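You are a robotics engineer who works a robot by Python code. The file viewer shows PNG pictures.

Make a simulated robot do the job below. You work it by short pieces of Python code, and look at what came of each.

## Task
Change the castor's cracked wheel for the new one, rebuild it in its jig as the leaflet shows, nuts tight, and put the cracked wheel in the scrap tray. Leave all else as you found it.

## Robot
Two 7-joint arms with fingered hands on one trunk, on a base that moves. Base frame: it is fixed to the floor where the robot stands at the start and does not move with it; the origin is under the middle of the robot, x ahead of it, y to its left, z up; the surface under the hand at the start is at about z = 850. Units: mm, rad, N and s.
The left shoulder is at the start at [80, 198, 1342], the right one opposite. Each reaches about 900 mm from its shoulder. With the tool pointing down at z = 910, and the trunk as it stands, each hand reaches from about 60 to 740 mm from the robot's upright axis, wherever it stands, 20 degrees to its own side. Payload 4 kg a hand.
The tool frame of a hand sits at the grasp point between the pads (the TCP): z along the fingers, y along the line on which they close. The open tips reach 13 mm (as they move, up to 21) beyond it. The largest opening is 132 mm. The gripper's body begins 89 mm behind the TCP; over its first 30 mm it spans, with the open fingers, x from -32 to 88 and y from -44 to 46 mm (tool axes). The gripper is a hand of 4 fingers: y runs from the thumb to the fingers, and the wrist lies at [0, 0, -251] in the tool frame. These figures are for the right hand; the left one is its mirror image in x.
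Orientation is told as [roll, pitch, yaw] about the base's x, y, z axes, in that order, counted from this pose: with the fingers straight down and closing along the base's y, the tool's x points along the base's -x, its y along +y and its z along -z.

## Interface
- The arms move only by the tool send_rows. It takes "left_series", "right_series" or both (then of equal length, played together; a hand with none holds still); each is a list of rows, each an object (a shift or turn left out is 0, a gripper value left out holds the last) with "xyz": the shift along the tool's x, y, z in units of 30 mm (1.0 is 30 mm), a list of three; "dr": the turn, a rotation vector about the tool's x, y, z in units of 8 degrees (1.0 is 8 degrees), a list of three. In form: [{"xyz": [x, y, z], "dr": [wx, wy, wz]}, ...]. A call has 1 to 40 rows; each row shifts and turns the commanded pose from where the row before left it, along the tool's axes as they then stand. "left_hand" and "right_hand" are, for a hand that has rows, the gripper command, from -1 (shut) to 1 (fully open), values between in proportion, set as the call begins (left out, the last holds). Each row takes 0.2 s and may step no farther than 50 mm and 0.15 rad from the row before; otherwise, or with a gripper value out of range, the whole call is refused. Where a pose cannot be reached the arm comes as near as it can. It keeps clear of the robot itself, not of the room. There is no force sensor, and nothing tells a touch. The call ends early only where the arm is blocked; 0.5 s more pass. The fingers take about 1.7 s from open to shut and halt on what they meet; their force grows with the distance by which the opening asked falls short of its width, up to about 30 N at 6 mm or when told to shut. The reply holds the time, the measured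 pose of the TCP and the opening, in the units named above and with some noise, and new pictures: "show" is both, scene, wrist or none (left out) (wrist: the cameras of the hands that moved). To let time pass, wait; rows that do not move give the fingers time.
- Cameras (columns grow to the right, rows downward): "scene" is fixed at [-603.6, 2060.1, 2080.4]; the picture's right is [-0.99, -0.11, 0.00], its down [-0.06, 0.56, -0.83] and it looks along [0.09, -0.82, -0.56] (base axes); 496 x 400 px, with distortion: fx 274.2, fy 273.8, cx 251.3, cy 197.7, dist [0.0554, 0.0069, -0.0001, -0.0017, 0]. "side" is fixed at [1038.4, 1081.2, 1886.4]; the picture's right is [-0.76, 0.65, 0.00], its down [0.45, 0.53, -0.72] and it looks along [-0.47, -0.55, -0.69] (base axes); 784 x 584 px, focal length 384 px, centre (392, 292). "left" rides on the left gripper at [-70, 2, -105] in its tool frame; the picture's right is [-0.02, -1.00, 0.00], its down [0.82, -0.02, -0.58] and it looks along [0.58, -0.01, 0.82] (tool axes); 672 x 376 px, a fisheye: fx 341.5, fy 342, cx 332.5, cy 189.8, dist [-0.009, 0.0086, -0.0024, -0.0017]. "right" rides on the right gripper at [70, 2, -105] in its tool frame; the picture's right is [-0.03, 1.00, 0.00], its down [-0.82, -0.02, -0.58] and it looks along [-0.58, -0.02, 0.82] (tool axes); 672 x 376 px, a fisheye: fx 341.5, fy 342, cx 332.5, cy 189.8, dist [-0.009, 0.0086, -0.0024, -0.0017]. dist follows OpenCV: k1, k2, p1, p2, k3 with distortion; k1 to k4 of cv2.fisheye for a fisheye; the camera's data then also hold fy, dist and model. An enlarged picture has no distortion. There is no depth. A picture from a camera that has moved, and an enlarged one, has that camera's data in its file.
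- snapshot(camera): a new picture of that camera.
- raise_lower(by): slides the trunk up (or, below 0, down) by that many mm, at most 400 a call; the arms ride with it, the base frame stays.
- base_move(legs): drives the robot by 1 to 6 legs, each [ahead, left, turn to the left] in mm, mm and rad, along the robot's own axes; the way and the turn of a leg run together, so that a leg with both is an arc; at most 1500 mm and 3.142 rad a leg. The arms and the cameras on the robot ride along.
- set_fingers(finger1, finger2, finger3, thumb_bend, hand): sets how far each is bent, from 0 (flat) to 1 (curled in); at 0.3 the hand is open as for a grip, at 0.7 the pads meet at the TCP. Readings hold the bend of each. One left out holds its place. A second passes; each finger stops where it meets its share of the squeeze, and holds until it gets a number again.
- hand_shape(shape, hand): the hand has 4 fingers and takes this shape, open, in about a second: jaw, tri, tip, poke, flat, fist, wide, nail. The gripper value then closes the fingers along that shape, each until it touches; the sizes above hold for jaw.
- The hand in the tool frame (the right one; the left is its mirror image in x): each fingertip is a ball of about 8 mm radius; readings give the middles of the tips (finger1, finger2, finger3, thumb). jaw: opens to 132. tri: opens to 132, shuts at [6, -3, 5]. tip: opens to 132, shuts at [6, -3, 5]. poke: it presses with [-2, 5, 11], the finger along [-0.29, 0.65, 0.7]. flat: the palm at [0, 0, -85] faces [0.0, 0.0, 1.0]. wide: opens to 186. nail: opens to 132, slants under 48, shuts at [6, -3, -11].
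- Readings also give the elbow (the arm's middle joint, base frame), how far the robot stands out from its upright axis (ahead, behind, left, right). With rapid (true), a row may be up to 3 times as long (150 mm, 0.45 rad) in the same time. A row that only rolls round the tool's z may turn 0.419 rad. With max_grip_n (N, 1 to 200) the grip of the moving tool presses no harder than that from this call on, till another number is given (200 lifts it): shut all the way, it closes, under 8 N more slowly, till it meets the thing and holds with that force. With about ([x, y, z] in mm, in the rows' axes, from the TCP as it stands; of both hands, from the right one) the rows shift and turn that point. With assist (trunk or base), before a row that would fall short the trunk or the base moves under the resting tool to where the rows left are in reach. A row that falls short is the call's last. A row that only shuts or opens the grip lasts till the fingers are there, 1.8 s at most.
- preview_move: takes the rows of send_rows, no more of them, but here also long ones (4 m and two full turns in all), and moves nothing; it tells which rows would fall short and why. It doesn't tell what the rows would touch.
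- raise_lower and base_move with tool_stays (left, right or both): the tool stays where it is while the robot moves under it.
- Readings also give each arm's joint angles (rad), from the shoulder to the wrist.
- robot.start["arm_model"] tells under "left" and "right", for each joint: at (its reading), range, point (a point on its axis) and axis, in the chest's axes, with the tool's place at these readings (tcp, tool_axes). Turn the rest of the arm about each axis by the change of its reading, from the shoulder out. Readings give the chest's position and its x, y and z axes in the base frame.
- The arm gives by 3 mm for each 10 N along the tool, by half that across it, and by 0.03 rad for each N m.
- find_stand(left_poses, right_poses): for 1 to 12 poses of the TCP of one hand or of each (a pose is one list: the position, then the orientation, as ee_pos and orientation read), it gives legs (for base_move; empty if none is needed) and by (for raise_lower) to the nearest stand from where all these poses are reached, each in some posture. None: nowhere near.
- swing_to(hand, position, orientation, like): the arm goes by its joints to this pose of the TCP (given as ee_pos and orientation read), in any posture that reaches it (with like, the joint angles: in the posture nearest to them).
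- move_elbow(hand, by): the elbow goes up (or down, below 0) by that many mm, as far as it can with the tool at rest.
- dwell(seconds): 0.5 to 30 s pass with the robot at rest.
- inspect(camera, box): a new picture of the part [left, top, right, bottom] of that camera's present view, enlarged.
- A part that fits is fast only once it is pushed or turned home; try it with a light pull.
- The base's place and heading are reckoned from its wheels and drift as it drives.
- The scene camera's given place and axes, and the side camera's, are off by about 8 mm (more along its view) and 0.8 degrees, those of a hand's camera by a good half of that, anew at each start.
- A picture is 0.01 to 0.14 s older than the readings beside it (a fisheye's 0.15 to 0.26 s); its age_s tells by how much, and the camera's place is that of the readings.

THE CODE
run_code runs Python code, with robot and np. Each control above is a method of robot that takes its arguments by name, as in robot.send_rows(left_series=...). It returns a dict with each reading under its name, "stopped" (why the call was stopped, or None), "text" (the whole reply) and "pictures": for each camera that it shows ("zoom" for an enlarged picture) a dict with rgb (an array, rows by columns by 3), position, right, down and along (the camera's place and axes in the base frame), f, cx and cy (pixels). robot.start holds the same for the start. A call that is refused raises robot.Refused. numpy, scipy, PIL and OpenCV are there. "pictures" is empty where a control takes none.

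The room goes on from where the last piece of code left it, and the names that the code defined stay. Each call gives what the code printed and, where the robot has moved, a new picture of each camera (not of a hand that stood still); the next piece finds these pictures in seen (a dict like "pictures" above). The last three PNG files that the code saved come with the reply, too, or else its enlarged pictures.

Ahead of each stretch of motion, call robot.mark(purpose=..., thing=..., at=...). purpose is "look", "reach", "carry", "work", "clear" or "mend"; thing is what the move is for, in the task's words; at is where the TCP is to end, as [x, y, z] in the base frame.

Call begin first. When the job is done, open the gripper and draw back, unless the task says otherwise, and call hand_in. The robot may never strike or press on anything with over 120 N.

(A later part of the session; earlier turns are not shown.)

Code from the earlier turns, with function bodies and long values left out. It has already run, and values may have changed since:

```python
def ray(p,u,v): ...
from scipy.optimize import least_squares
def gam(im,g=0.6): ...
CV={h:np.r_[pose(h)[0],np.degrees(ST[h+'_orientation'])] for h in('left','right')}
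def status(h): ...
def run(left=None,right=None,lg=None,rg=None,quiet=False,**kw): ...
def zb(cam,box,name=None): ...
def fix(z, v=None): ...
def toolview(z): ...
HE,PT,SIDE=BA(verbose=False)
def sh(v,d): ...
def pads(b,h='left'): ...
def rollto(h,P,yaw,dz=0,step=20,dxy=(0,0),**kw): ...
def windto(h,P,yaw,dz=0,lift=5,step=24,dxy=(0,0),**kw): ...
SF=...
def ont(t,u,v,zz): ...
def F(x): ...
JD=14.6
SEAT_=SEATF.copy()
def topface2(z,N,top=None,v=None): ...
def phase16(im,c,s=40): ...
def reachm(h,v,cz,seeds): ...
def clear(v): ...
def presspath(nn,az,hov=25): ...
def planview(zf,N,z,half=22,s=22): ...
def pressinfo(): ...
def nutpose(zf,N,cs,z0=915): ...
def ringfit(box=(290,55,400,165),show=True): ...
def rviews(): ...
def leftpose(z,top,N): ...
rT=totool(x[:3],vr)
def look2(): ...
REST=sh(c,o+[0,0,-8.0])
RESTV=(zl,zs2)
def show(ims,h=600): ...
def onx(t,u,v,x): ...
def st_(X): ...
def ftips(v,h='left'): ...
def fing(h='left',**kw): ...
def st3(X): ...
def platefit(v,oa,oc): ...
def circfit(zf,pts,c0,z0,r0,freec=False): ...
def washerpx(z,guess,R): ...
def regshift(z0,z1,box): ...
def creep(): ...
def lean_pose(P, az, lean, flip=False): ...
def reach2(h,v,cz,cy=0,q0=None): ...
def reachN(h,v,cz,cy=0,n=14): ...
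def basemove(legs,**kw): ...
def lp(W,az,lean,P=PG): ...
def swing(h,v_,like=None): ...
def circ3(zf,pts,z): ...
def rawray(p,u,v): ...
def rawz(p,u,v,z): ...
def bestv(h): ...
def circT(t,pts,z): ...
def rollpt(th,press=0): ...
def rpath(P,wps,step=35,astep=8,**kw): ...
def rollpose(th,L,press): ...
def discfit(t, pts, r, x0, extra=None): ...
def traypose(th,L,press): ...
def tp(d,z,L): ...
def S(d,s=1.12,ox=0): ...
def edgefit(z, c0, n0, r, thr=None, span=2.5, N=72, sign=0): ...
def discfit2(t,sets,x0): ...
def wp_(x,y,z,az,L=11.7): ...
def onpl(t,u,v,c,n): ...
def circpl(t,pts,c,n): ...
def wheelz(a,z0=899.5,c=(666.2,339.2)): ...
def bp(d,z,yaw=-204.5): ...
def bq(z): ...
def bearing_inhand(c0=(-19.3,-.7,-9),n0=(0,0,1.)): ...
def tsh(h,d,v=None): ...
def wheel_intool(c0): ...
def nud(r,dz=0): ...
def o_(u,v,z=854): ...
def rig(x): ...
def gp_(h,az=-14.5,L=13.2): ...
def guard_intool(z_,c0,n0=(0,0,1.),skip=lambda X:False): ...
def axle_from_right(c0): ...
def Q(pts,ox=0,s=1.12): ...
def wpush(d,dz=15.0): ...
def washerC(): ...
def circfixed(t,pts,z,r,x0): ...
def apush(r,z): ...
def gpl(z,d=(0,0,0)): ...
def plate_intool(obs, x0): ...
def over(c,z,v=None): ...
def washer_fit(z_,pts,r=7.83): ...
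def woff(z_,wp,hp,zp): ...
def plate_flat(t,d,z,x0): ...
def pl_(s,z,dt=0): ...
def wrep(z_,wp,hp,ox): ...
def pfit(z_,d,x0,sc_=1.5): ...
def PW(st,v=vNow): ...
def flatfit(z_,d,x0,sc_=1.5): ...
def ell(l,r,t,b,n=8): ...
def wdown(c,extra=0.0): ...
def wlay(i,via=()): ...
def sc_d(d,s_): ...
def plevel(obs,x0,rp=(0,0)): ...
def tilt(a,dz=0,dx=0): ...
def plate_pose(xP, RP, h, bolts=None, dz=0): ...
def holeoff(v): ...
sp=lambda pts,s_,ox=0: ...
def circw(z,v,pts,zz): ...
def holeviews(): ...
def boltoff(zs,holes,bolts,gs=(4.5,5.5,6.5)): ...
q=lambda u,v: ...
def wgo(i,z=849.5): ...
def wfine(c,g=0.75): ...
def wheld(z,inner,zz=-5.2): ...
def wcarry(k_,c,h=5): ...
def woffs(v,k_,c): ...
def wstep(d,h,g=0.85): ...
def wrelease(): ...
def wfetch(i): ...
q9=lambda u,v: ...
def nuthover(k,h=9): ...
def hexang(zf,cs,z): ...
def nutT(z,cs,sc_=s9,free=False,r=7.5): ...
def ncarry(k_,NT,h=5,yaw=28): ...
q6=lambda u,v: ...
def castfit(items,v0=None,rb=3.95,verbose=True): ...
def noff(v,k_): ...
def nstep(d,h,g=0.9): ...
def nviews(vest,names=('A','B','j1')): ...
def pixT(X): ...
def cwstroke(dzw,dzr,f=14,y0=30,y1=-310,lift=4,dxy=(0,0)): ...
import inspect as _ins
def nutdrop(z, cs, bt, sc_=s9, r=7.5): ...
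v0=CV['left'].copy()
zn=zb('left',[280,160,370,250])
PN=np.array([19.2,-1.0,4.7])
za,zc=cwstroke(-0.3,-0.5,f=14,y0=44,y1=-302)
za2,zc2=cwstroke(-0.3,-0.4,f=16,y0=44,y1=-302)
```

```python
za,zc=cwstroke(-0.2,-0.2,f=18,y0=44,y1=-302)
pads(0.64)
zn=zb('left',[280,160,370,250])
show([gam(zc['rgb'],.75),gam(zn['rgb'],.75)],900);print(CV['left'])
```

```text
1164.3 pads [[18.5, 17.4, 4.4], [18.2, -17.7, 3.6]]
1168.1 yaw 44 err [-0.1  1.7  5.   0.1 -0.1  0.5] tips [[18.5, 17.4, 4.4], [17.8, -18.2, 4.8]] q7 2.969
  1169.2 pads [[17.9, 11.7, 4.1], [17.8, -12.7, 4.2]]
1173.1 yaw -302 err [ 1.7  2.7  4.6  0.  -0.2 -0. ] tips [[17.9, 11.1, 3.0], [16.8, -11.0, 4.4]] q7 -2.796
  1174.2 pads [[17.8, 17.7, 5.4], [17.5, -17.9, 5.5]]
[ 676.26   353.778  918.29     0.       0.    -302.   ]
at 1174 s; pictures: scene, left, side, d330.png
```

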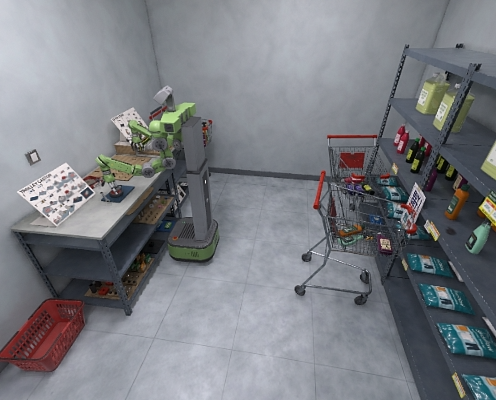

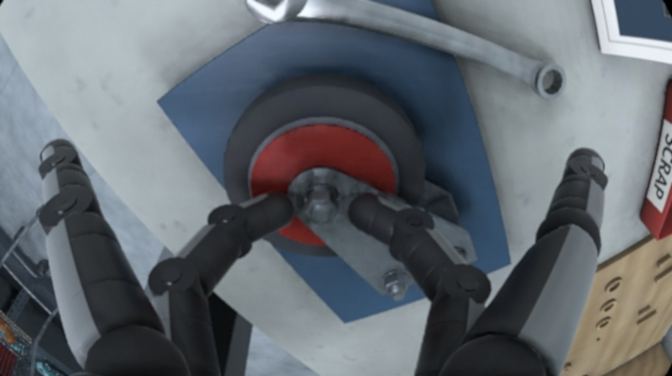

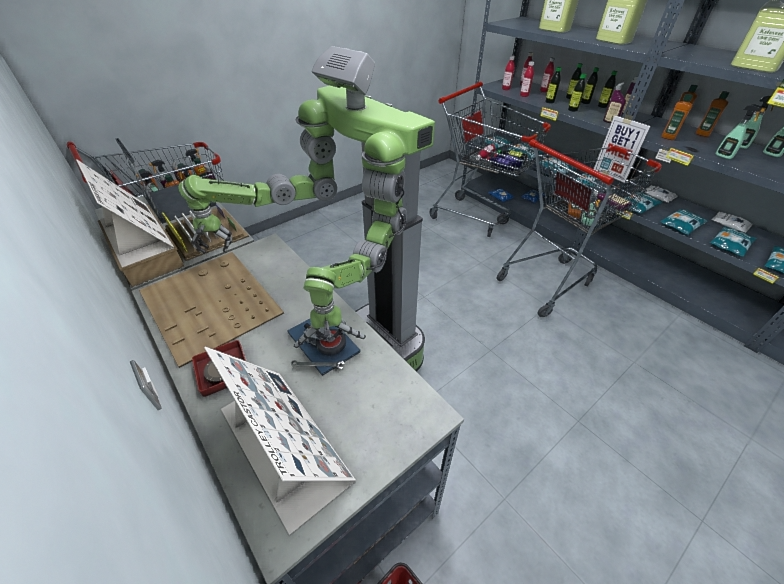

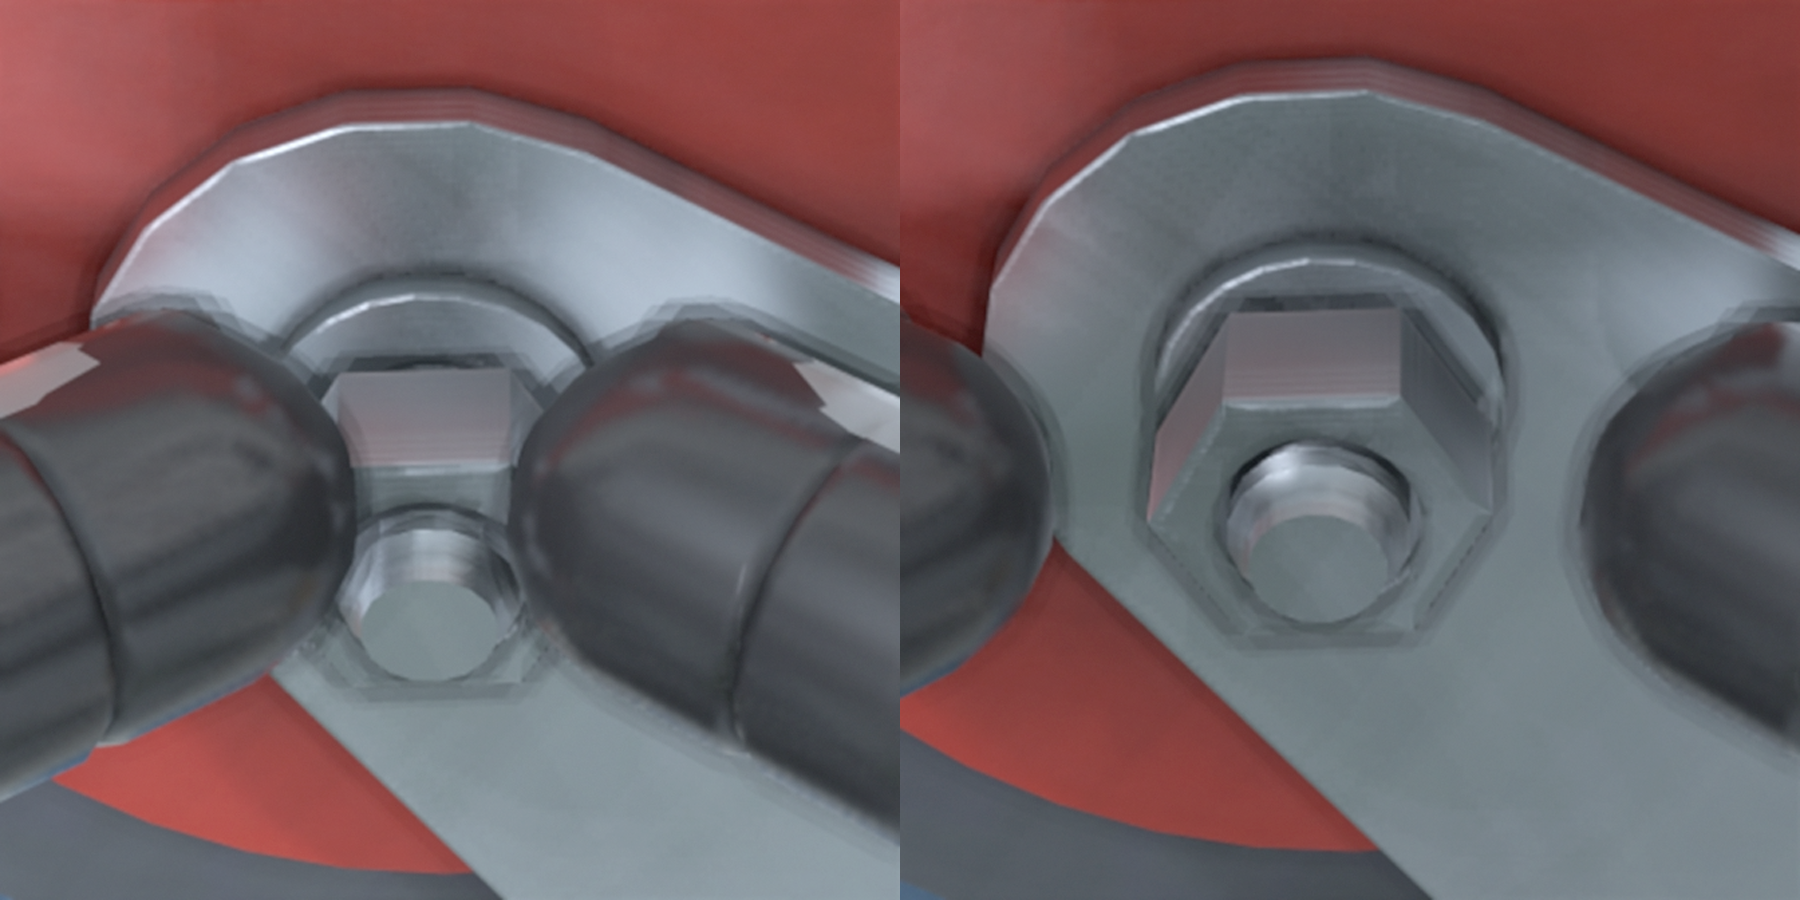

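```python
nutdrop(zn,[(u-900,v_) for u,v_ in [(1224,404),(1400,401),(1490,511),(1412,633),(1238,636),(1148,518)]],(1318-900,570))
print(status('left'))
t=toolview(zn)
# washer rim top (bright line) and nut bottom edge
for uv in [(1318,260),(1313,309),(1312,402)]: print(uv,ray(t,*q9(uv[0]-900,uv[1])))
print(t['position'])
```

```text
nut top in tool [20.5   0.02  6.06] ang 26.9 tilt [0. 0.] res 0.22
bolt top in tool [20.5  -0.05  2.65] nut top below bolt top 3.42
l cmd [ 676.3  353.8  918.3    0.     0.  -302. ] err [ 1.64  1.62  3.61 -0.06 -0.23  0.44] camerr [ 4.08  1.28  3.86 -0.12 -0.29  0.25] w 193.8 q [0.415, -0.246, 1.278, 1.04, 1.314, -2.882, -2.793] chestz 1278.4
(1318, 260) [0.571 0.02  0.821]
(1313, 309) [0.583 0.021 0.812]
(1312, 402) [0.605 0.021 0.796]
[ -72.085   -2.574 -107.207]
at 1174 s; pictures: none, as the robot has not moved
```

```python
windto('left',PN,35,dz=-0.3,max_grip_n=18,lift=4)
pads(0.75)
rollto('left',PN,-302,dz=-0.2,step=22)
zc=zb('left',[280,160,370,250])
pads(0.64)
zn=zb('left',[280,160,370,250]);show([gam(zc['rgb'],.75),gam(zn['rgb'],.75)],900);print(status('left'))
```

```text
1178.3 yaw 35 err [ 0.  -0.6  2.8 -0.1 -0.1  0.3] tips [[17.8, 17.7, 5.4], [17.5, -17.9, 5.5]] q7 2.787
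  1179.1 pads [[17.3, 11.4, 4.5], [17.8, -12.5, 3.6]]
1183.0 yaw -302 err [-0.7  0.9  6.2  0.1  0.1  0. ] tips [[17.4, 8.8, 1.7], [18.0, -9.9, 1.9]] q7 -2.824
  1184.0 pads [[18.0, 16.8, 3.9], [18.0, -18.1, 3.5]]
l cmd [ 676.3  353.8  917.8    0.     0.  -302. ] err [-0.46  0.72  3.91 -0.06  0.23  0.56] camerr [ 1.74 -0.1   2.16 -0.02  0.12  0.46] w 193.8 q [0.415, -0.267, 1.312, 1.007, 1.281, -2.841, -2.826] chestz 1278.4
at 1184 s; pictures: scene, side, d331.png
```

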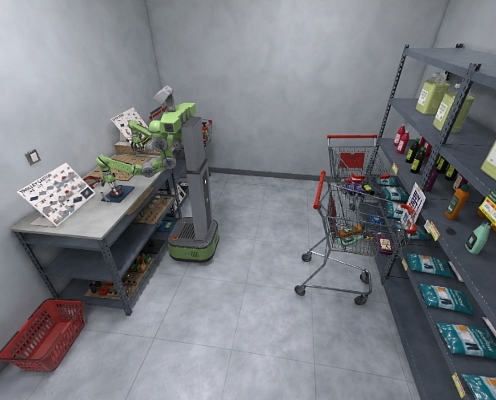

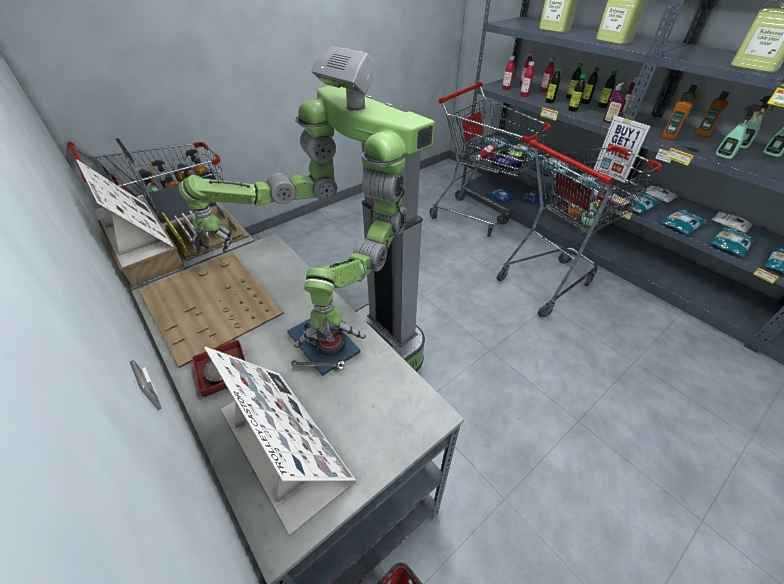

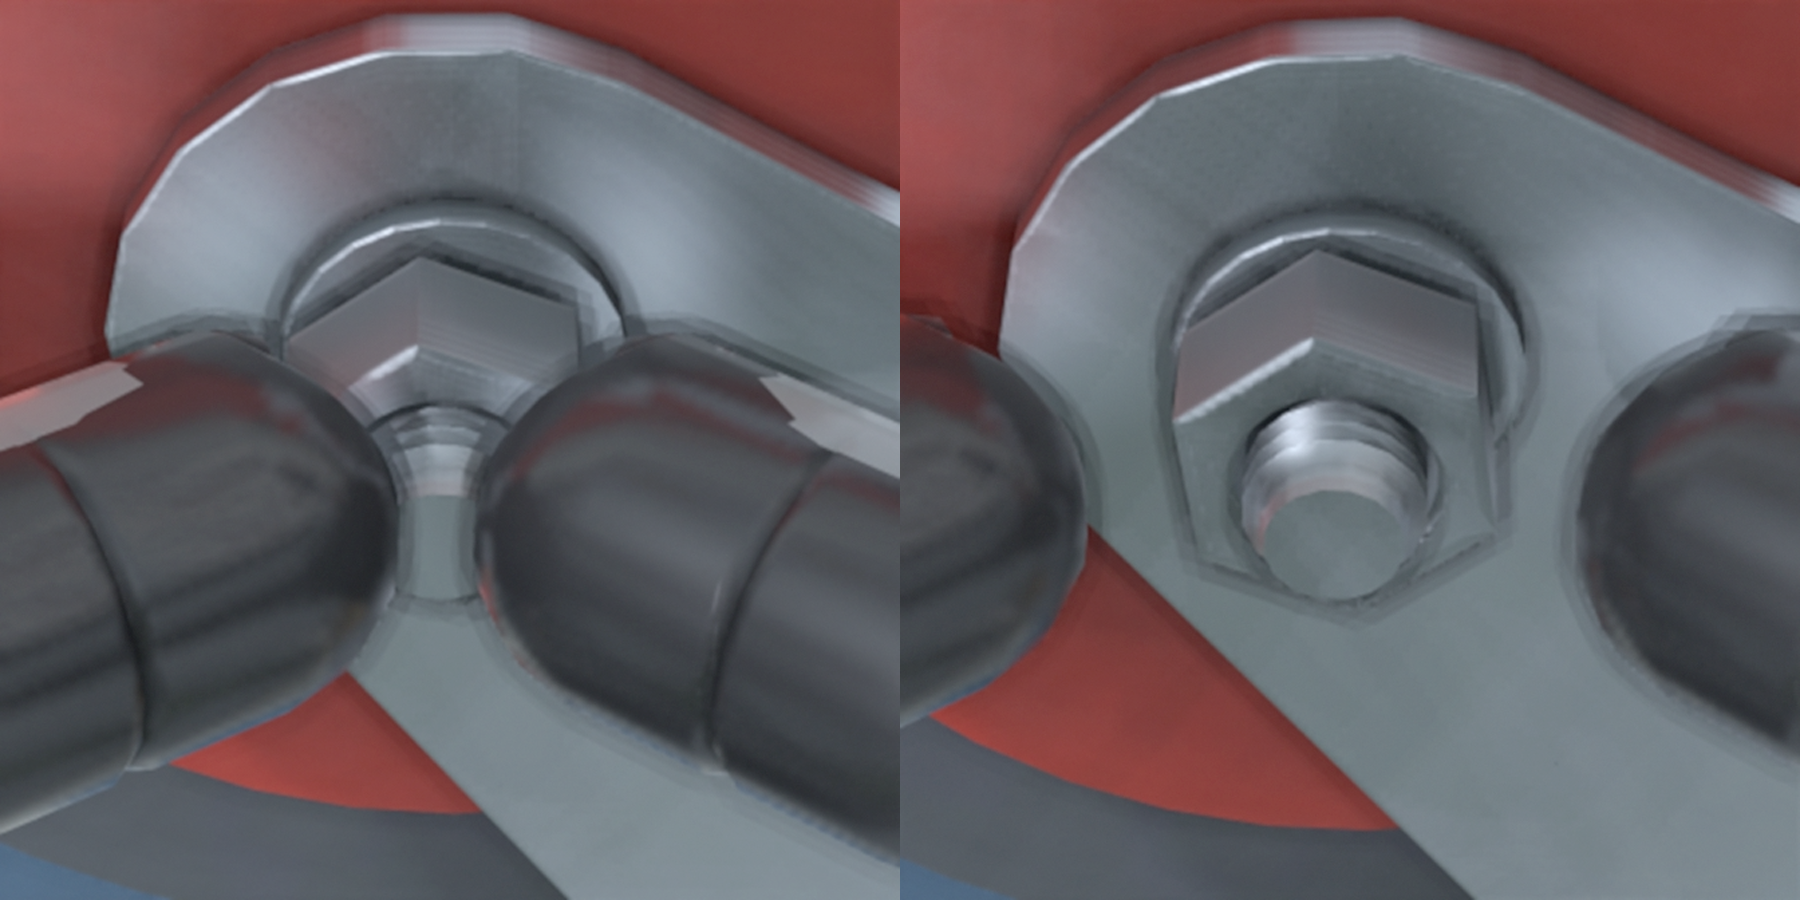

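```python
nutdrop(zn,[(u-900,v_) for u,v_ in [(1313,338),(1477,394),(1496,533),(1356,606),(1198,560),(1174,421)]],(1334-900,545))
t=toolview(zn)
for uv in [(1335,231),(1317,250)]: print(uv,ray(t,*q9(uv[0]-900,uv[1])))
# stored views
vs=[(n,v) for n,v in globals().items() if isinstance(v,dict) and 'rgb' in v and 'cam' in v]
print(len(vs),[n for n,_ in vs][:200])
```

```text
nut top in tool [17.95 -0.69  5.8 ] ang -8.0 tilt [0. 0.] res 0.15
bolt top in tool [17.95 -0.74  1.26] nut top below bolt top 4.54
(1335, 231) [0.564 0.015 0.826]
(1317, 250) [0.569 0.02  0.822]
131 ['z1', 'z2', 'z3', 'z', 'zc', 'zs1', 'zs2', 'zb1', 'zb2', 'zb3', 'a', 'zq', 'zl', 'r1', 'r2', 'r3', 'r4', 'r5', 'l3', 'zf', 'zsp', 'r6', 'r7', 'r8', 'g1', 's7', 'g3', 'g1b', 'g2b', 's8', 'r9', 'l4', 'h1', 'h2', 'h3', 'h4', 'h5', 'k1', 'r10', 'hd', 'he', 'r11', 'l5', 's11', 'zl_', 'k4', 'a1', 'ps', 't', 'zA', 'zf1', 'zf2', 'zf3', 'zf4', 'base', 'sf', 'b0', 's0', 'b1', 's1', 'b2', 'b3', 's3', 'rp', 'sa', 'ra', 'b4', 'spf', 'af', 'a0', 'al', 'sl', 'a2', 'a3', 'za', 'zj', 'zn', 'zp2', 'z_a', 'z_b', 'z_c', 'zl0', 'zs0', 'bw', 'sw', 'z_', 'zl2', 'zl1', 'zaf', 'zrf', 'z0', 'sf2', 'zcf', 'tg', 'zb_', 'st1', 'sb', 'sc1', 'tf', 'wf', 'ztr', 'zB', 'zJ', 'zjf', 'z1f', 'prf', 'sp2', 'zh', 'zg', 'zwf', 'bf', 'cf', 't2', 'zc_', 'za_', 'tc', 'tb', 'ta', 'ze', 'zA_', 'zW0', 'zW1', 'zW2', 'zC', 'zj2', 'zj3', 'zj1', 'tN', 'zd', 'za2', 'zc2']
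at 1184 s; pictures: none, as the robot has not moved
```

```python
windto('left',PN,6,dz=-0.5,max_grip_n=18,lift=4)
pads(0.75)
rollto('left',PN,-225,dz=-0.2,step=20)
zc=zb('left',[280,160,370,250])
show([gam(zc['rgb'],.75)],900);print(status('left'))
```

```text
1187.5 yaw 6 err [0.5 0.6 4.5 0.1 0.1 0.5] tips [[18.0, 16.7, 4.8], [17.6, -18.4, 5.0]] q7 2.349
  1188.6 pads [[17.7, 8.4, 1.7], [18.0, -10.0, 1.4]]
1191.7 yaw -225 err [-1.   0.1  7.4 -0.2  0.5  0.3] tips [[17.9, 8.6, 3.2], [18.4, -11.1, 2.9]] q7 -1.461
l cmd [ 652.7  349.8  917.1    0.     0.  -225. ] err [-0.95  0.06  7.41 -0.17  0.46  0.28] camerr [ 0.77  1.33  6.49 -0.25  0.3   0.34] w 193.8 q [0.435, -0.386, 1.384, 1.077, 1.325, -2.883, -1.461] chestz 1278.0
at 1192 s; pictures: scene, left, side, d332.png
```

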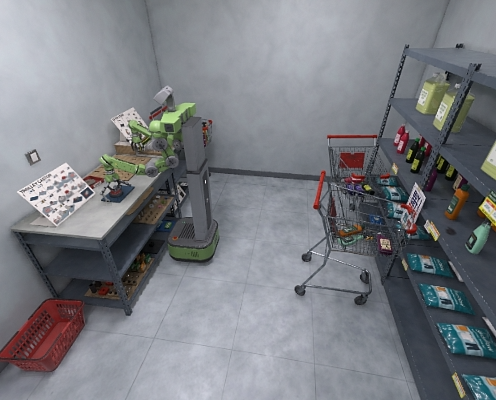

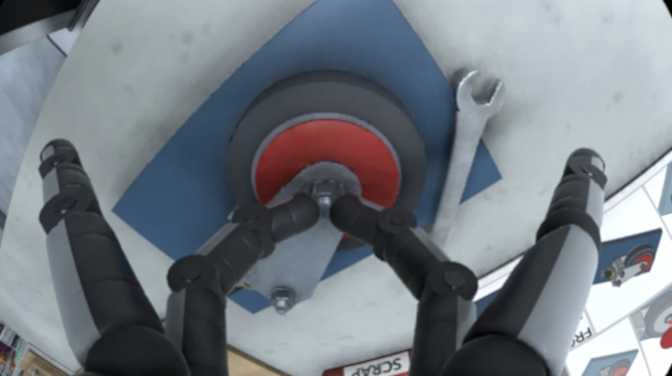

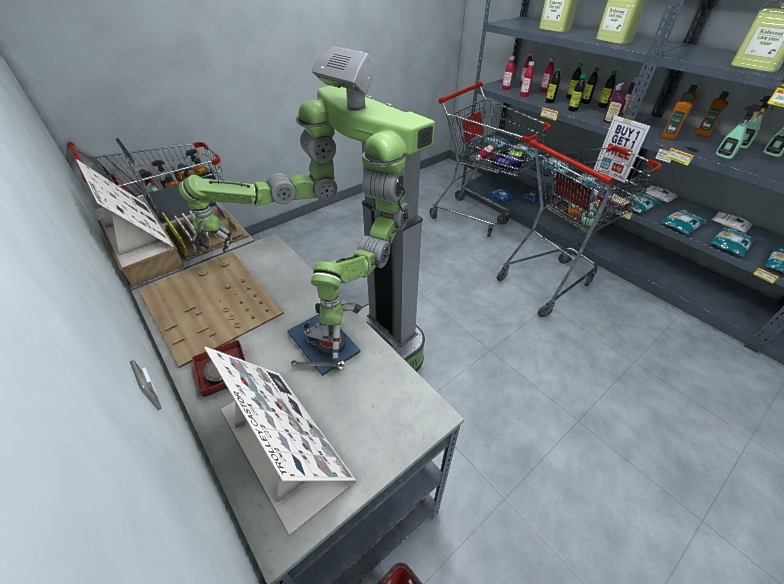

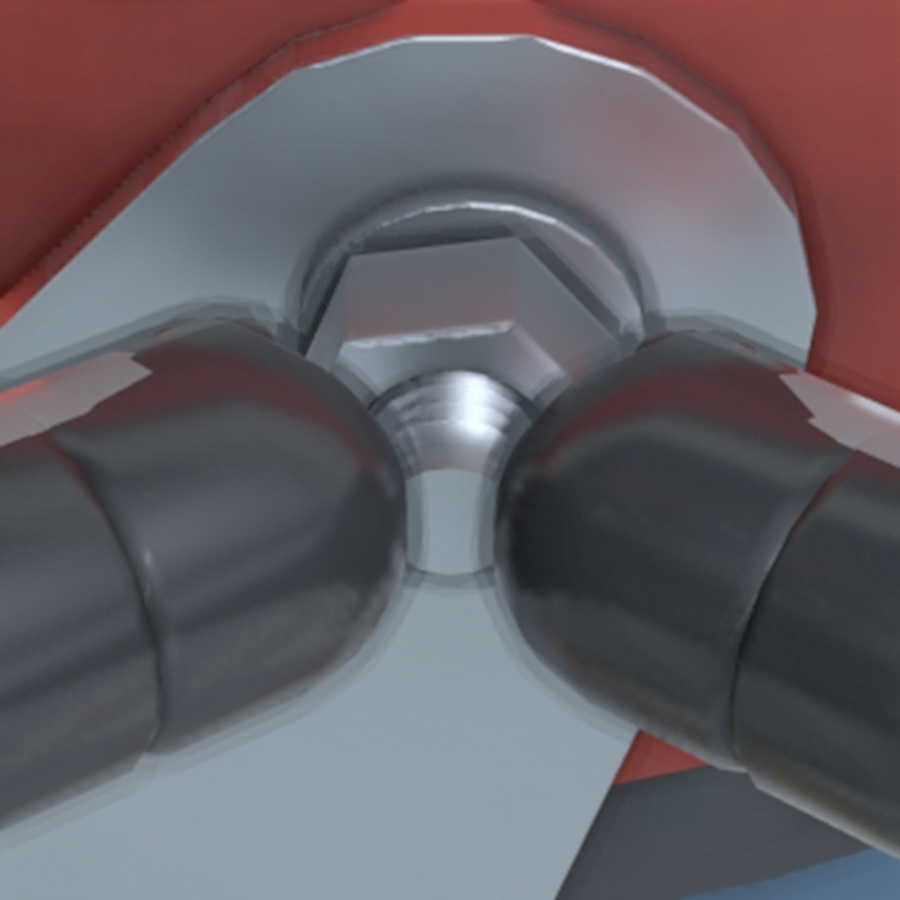

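```python
pads(0.63);robot.dwell(seconds=0.5)
zn=zb('left',[280,160,370,250]);show([gam(zn['rgb'],.75)],1008);print(status('left'))
```

```text
1192.9 pads [[18.5, 20.1, 4.4], [18.2, -19.0, 4.4]]
l cmd [ 652.7  349.8  917.1    0.     0.  -225. ] err [0.25 0.16 5.71 0.   0.17 0.33] camerr [ 1.38  1.11  4.01 -0.04  0.08  0.31] w 193.7 q [0.431, -0.387, 1.377, 1.077, 1.319, -2.882, -1.461] chestz 1277.1
at 1193 s; pictures: scene, side, d333.png
```

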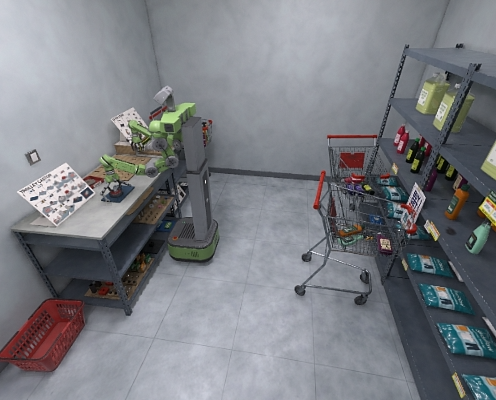

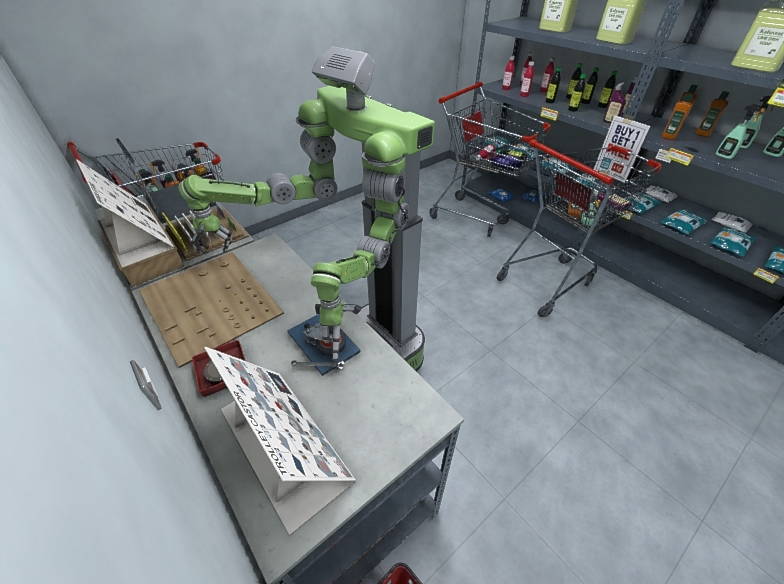

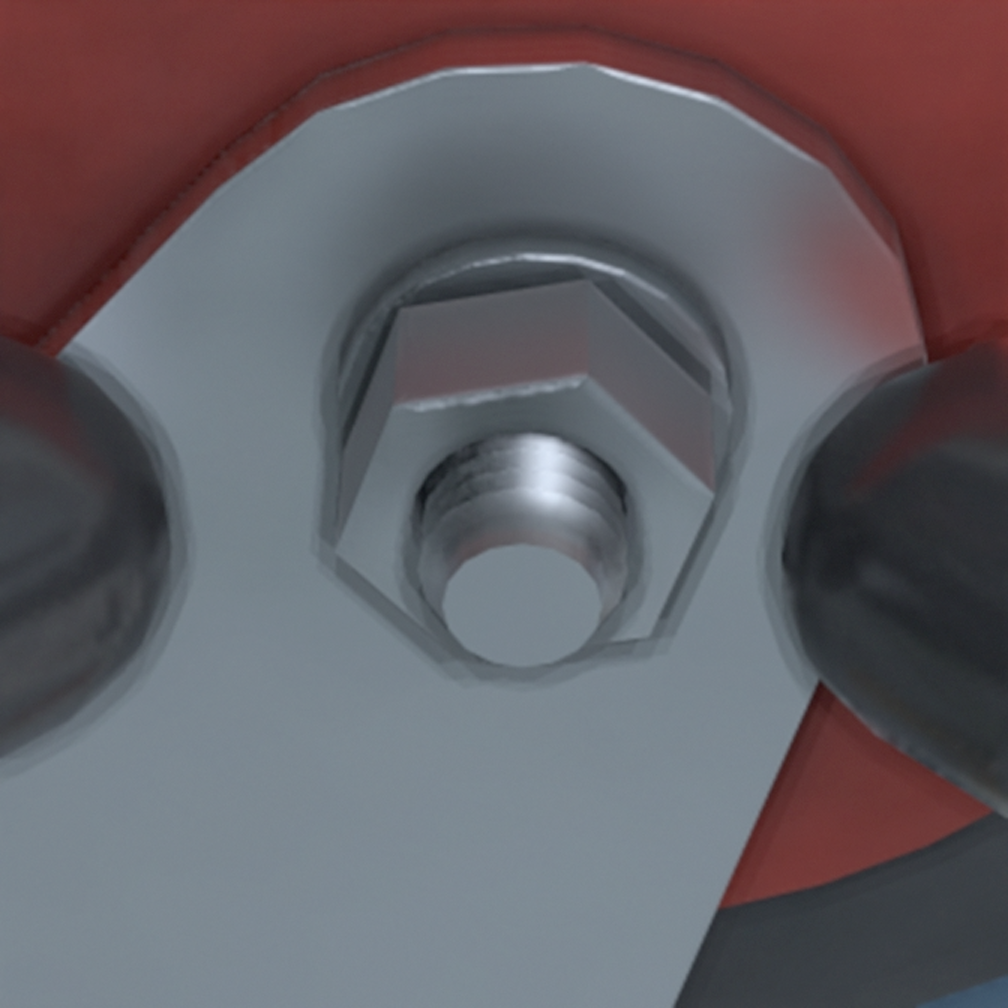

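```python
nutdrop(zn,[(398,405),(588,375),(714,494),(652,637),(336,553)],(521,606),sc_=1.5)
t=toolview(zn)
rim=[(410,296),(450,270),(530,256),(610,267),(680,304),(725,370),(731,400),(341,385),(355,347)]
def circfit(t,pts,sc_,r0=8):
    def f(x): 
        P=np.array([ont(t,u/sc_,v/sc_,x[2]) for u,v in pts]);return np.linalg.norm(P[:,:2]-x[:2],axis=1)-r0
    s=least_squares(f,[18,0,13]);return s.x.round(2),np.abs(s.fun).max().round(2)
print(circfit(t,rim,1.5,7.85))
print('bolt phase');
vv=np.r_[CV['left'][:3]+[0.8,0.7,4.5],CV['left'][3:]+[0,0.1,0.3]]
zf=fix(zn,vv);im=topface2(zf,PT['A'],top=(521/1.5,606/1.5));print(phase16(im,(240,240)))
show([im],480)
```

```text
nut top in tool [18.63 -2.12  7.41] ang 17.4 tilt [0. 0.] res 0.1
bolt top in tool [18.63 -2.04  2.39] nut top below bolt top 5.02
(array([17.56, -2.43, 12.79]), np.float64(0.17))
bolt phase
(np.float64(0.33), np.float64(1.7), array([240., 239.]))
at 1193 s; pictures: d334.png
```

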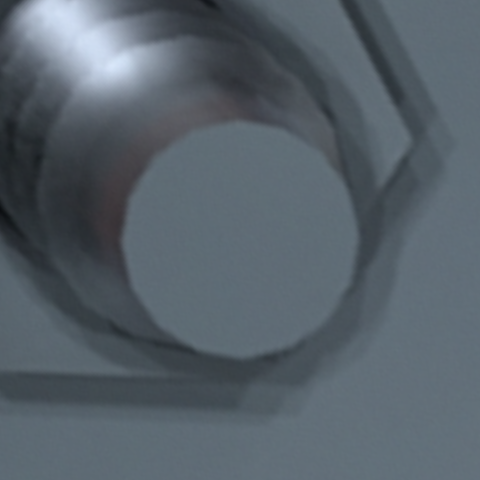

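```python
windto('left',PN,-182,dz=0.3,max_grip_n=10,lift=1.5,dxy=(-0.3,1.2))
pads(0.75)
za=zb('left',[280,160,370,250])
rollto('left',PN,-262,dz=-0.2,step=16)
zc=zb('left',[280,160,370,250])
show([gam(za['rgb'],.75),gam(zc['rgb'],.75)],900);print(status('left'))
```

```text
1194.4 yaw -182 err [ 0.3 -0.   6.3 -0.1  0.   0.5] tips [[18.5, 20.1, 4.4], [18.5, -20.0, 4.7]] q7 -0.873
  1195.4 pads [[17.9, 10.1, 2.3], [17.6, -8.0, 1.8]]
1197.0 yaw -262 err [-0.4  0.2  6.9 -0.3  0.3  0.5] tips [[17.9, 10.1, 2.3], [18.5, -9.8, 1.9]] q7 -2.169
l cmd [ 663.   357.   917.2    0.     0.  -262. ] err [-0.37  0.16  6.91 -0.29  0.29  0.55] camerr [ 2.45 -0.62  7.18 -0.26  0.13  0.57] w 195.4 q [0.44, -0.33, 1.356, 1.03, 1.264, -2.819, -2.169] chestz 1281.8
at 1197 s; pictures: scene, left, side, d335.png
```

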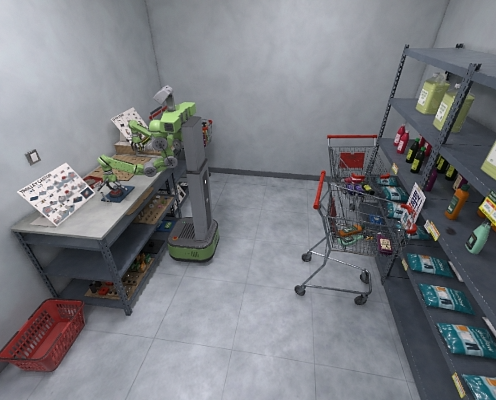

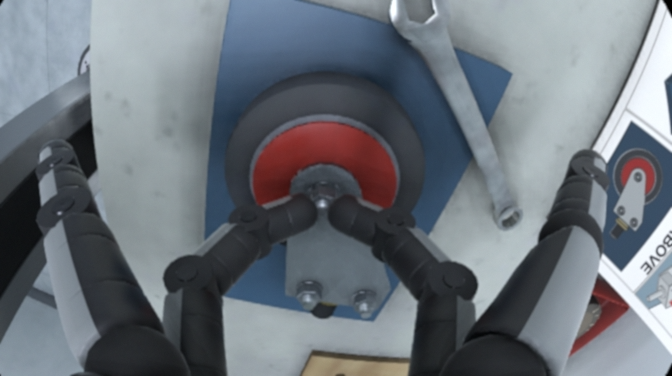

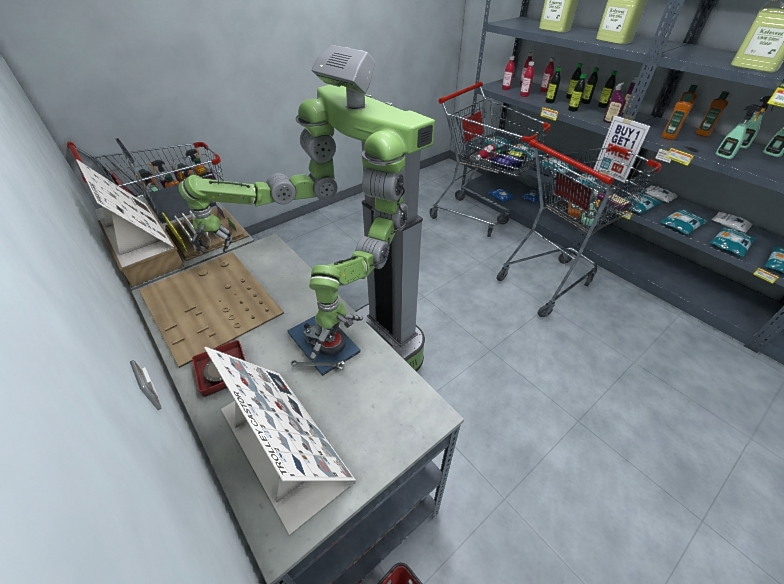

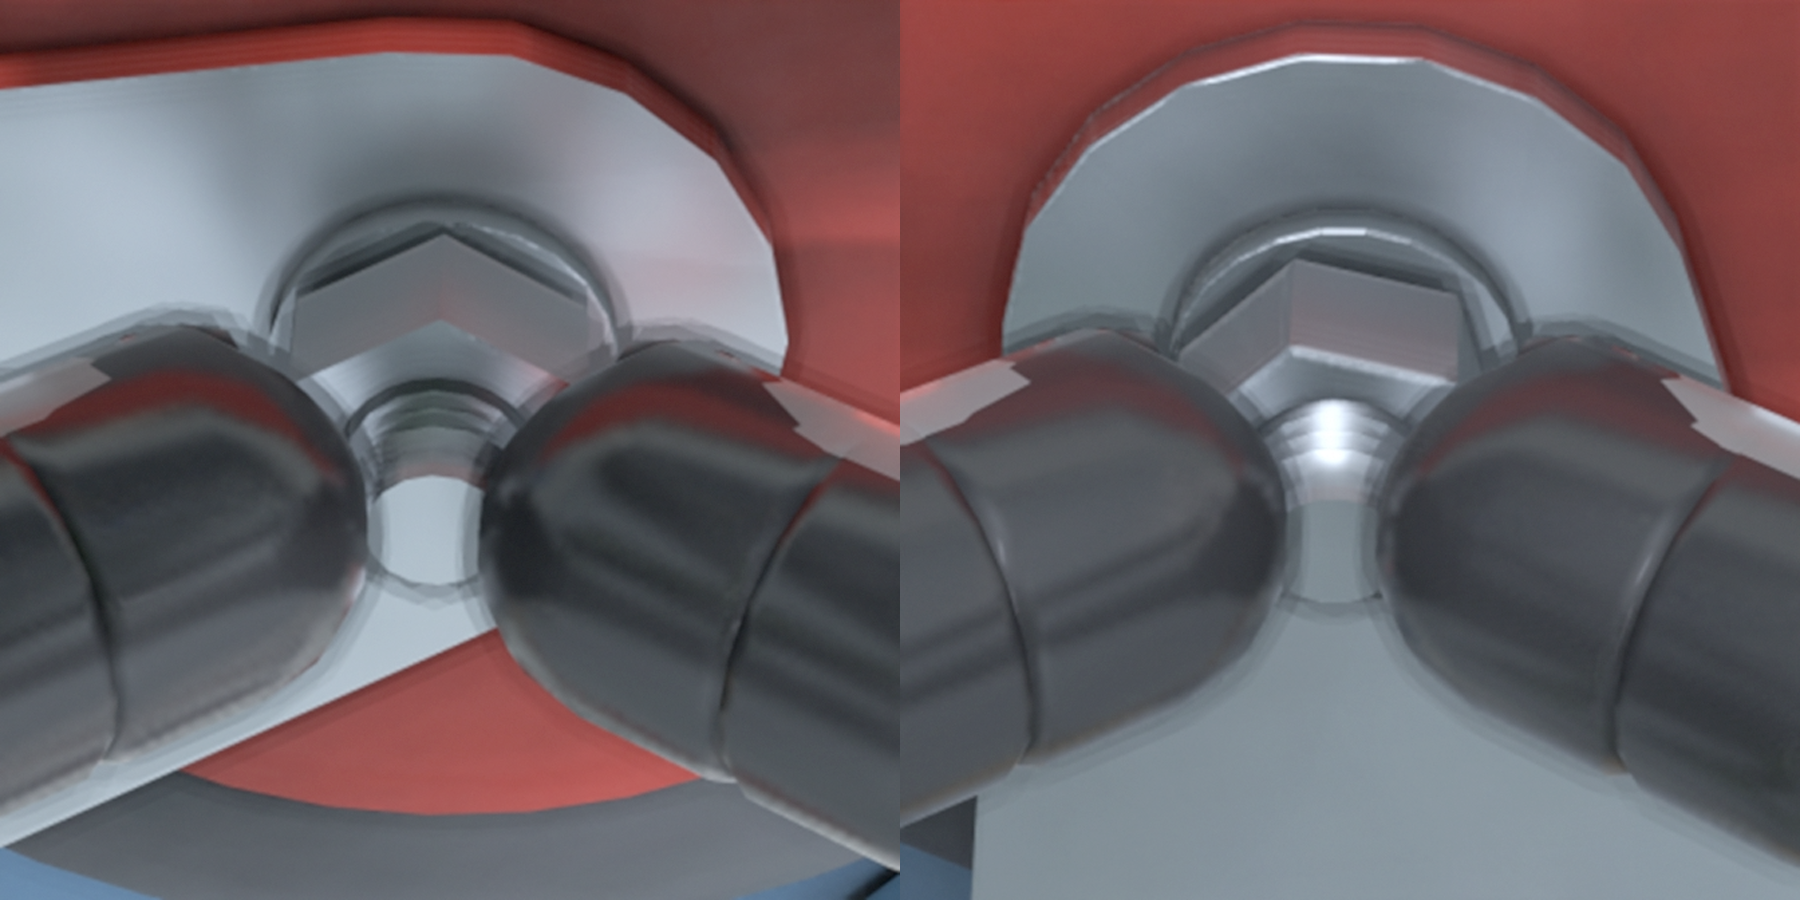

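```python
robot.mark(purpose='clear',thing='nut on axle bolt A',at=list(CV['left'][:3].round(1)))
fing('left',finger1=.6,finger2=.645,finger3=.645,thumb_bend=.6) if False else pads(0.63)
robot.dwell(seconds=0.5)
zn=zb('left',[280,160,370,250]);show([gam(zn['rgb'],.75)],1008);print(status('left'))
```

```text
1198.3 pads [[17.9, 17.7, 1.8], [17.7, -18.0, 2.3]]
l cmd [ 663.   357.   917.2    0.     0.  -262. ] err [ 0.83 -0.84  3.51 -0.23  0.23  0.43] camerr [ 1.66  0.29  3.22 -0.14  0.09  0.45] w 195.4 q [0.436, -0.33, 1.342, 1.04, 1.257, -2.813, -2.173] chestz 1281.8
at 1199 s; pictures: scene, side, d336.png
```

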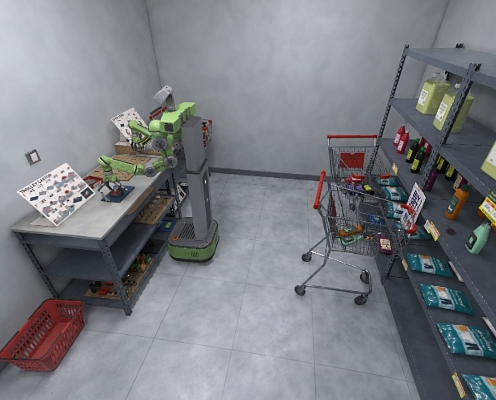

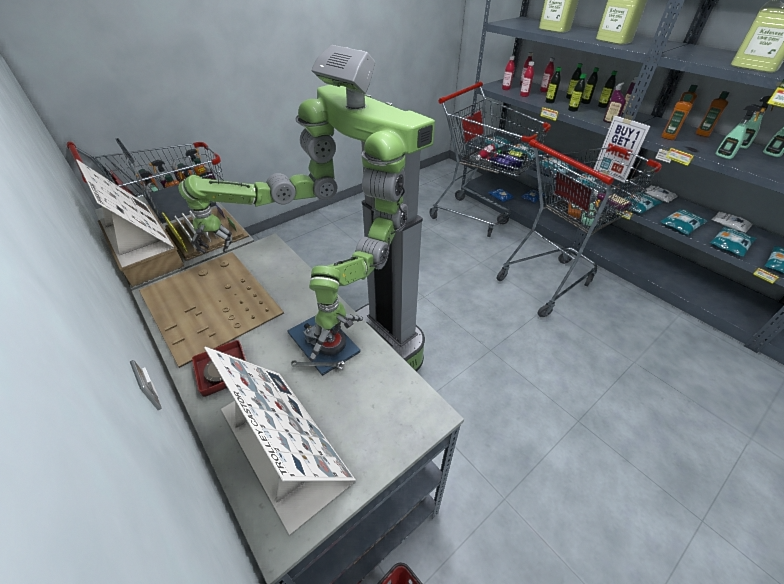

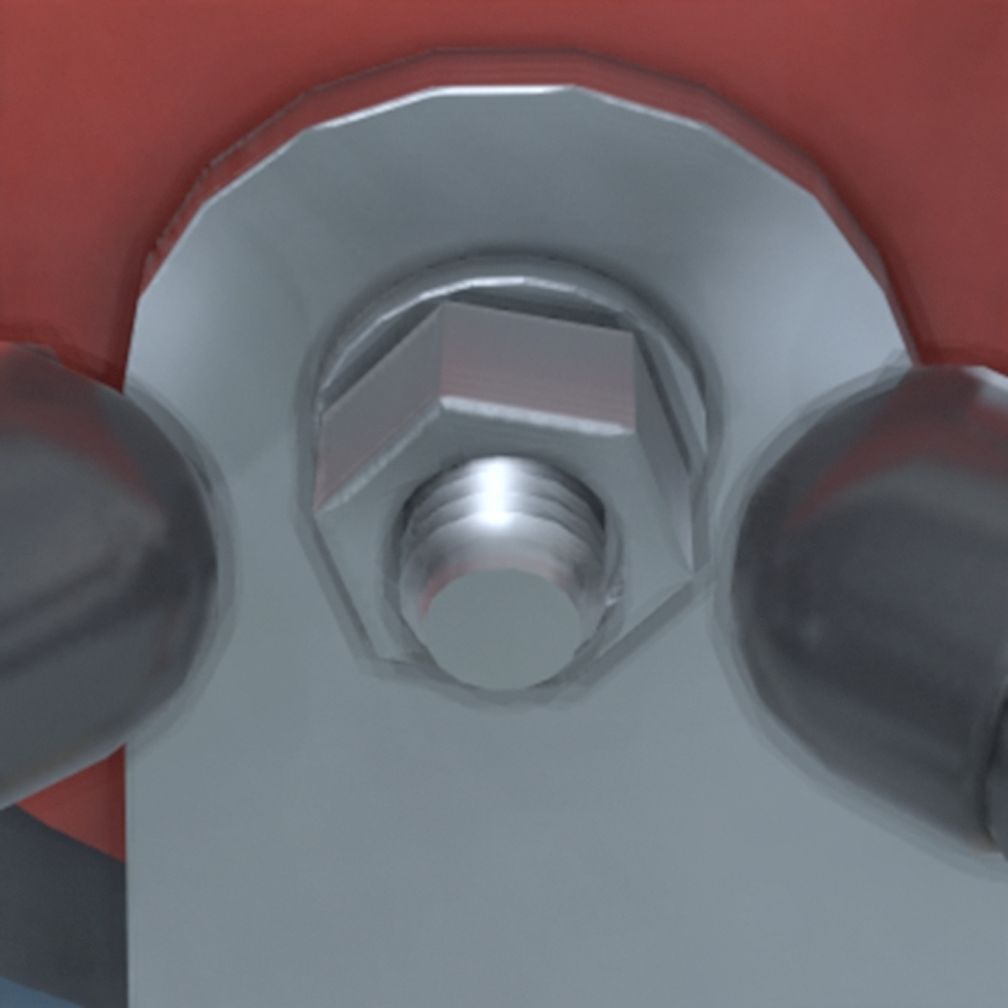

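```python
nutdrop(zn,[(443,398),(632,432),(692,578),(372,658),(315,514)],(502,630),sc_=1.5)
vv=np.r_[CV['left'][:3]+[0.8,0.7,3.5],CV['left'][3:]+[-0.2,0.15,0.4]]
zf=fix(zn,vv);im=topface2(zf,PT['A'],top=(502/1.5,630/1.5));print(phase16(im,(240,240)))
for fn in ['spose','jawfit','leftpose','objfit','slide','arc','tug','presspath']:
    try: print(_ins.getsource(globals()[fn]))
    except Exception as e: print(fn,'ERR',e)
print(SF);print(REST,rT,SEAT_,JD);print(type(RESTV),len(RESTV))
```

```text
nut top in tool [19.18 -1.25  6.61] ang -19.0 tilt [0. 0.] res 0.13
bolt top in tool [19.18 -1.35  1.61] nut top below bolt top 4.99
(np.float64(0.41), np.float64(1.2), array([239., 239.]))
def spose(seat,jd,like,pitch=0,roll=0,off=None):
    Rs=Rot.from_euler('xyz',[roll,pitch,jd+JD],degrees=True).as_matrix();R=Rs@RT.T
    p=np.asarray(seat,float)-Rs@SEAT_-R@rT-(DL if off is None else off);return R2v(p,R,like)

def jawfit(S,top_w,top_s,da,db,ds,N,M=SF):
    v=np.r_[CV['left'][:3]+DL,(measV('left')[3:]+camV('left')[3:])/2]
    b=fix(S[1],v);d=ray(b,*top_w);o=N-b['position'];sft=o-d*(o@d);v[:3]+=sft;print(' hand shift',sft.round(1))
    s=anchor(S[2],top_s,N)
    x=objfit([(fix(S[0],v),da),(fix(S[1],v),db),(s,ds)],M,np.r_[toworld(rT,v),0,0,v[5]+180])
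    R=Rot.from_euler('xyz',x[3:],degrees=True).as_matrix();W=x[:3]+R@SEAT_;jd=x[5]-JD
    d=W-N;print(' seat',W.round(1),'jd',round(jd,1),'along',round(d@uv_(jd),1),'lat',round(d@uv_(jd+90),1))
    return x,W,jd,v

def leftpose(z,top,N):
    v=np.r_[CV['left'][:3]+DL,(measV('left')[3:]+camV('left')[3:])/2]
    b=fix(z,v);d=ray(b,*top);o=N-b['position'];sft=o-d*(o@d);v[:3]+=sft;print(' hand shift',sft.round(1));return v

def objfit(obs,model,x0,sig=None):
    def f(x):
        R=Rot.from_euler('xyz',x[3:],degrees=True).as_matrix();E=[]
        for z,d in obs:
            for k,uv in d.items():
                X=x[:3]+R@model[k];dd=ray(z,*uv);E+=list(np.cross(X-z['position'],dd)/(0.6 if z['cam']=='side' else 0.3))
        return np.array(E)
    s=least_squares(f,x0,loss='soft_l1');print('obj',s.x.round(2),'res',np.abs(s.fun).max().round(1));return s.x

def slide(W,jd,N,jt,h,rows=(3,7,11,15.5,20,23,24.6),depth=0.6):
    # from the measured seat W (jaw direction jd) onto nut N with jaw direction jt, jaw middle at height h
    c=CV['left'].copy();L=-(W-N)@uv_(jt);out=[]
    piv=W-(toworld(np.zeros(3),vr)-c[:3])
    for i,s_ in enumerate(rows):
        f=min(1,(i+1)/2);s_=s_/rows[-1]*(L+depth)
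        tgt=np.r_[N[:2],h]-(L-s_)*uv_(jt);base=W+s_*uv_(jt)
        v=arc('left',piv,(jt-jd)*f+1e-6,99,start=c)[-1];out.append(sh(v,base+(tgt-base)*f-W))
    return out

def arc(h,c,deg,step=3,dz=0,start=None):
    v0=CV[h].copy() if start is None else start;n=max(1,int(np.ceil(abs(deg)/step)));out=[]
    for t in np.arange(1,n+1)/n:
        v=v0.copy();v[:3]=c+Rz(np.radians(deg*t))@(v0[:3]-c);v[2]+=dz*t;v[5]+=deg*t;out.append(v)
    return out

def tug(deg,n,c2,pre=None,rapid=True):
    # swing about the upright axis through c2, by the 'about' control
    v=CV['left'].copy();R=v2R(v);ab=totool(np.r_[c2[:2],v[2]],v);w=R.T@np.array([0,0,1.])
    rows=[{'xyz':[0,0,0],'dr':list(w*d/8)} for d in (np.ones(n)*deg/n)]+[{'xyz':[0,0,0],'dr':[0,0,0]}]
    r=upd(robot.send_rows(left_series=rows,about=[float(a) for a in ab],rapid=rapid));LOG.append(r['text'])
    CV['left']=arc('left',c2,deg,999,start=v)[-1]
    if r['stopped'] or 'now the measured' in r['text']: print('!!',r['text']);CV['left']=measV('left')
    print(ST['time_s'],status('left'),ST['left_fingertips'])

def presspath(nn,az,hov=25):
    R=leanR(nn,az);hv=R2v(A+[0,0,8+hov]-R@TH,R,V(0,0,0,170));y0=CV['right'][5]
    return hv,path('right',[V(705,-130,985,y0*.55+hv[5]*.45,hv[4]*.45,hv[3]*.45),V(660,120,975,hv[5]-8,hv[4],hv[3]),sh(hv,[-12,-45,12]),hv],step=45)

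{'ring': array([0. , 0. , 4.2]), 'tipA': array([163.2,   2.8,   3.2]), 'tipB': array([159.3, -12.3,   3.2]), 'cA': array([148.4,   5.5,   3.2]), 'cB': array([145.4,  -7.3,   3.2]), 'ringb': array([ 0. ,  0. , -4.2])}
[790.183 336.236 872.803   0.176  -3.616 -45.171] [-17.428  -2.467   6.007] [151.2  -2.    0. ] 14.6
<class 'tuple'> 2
at 1199 s; pictures: none, as the robot has not moved
```

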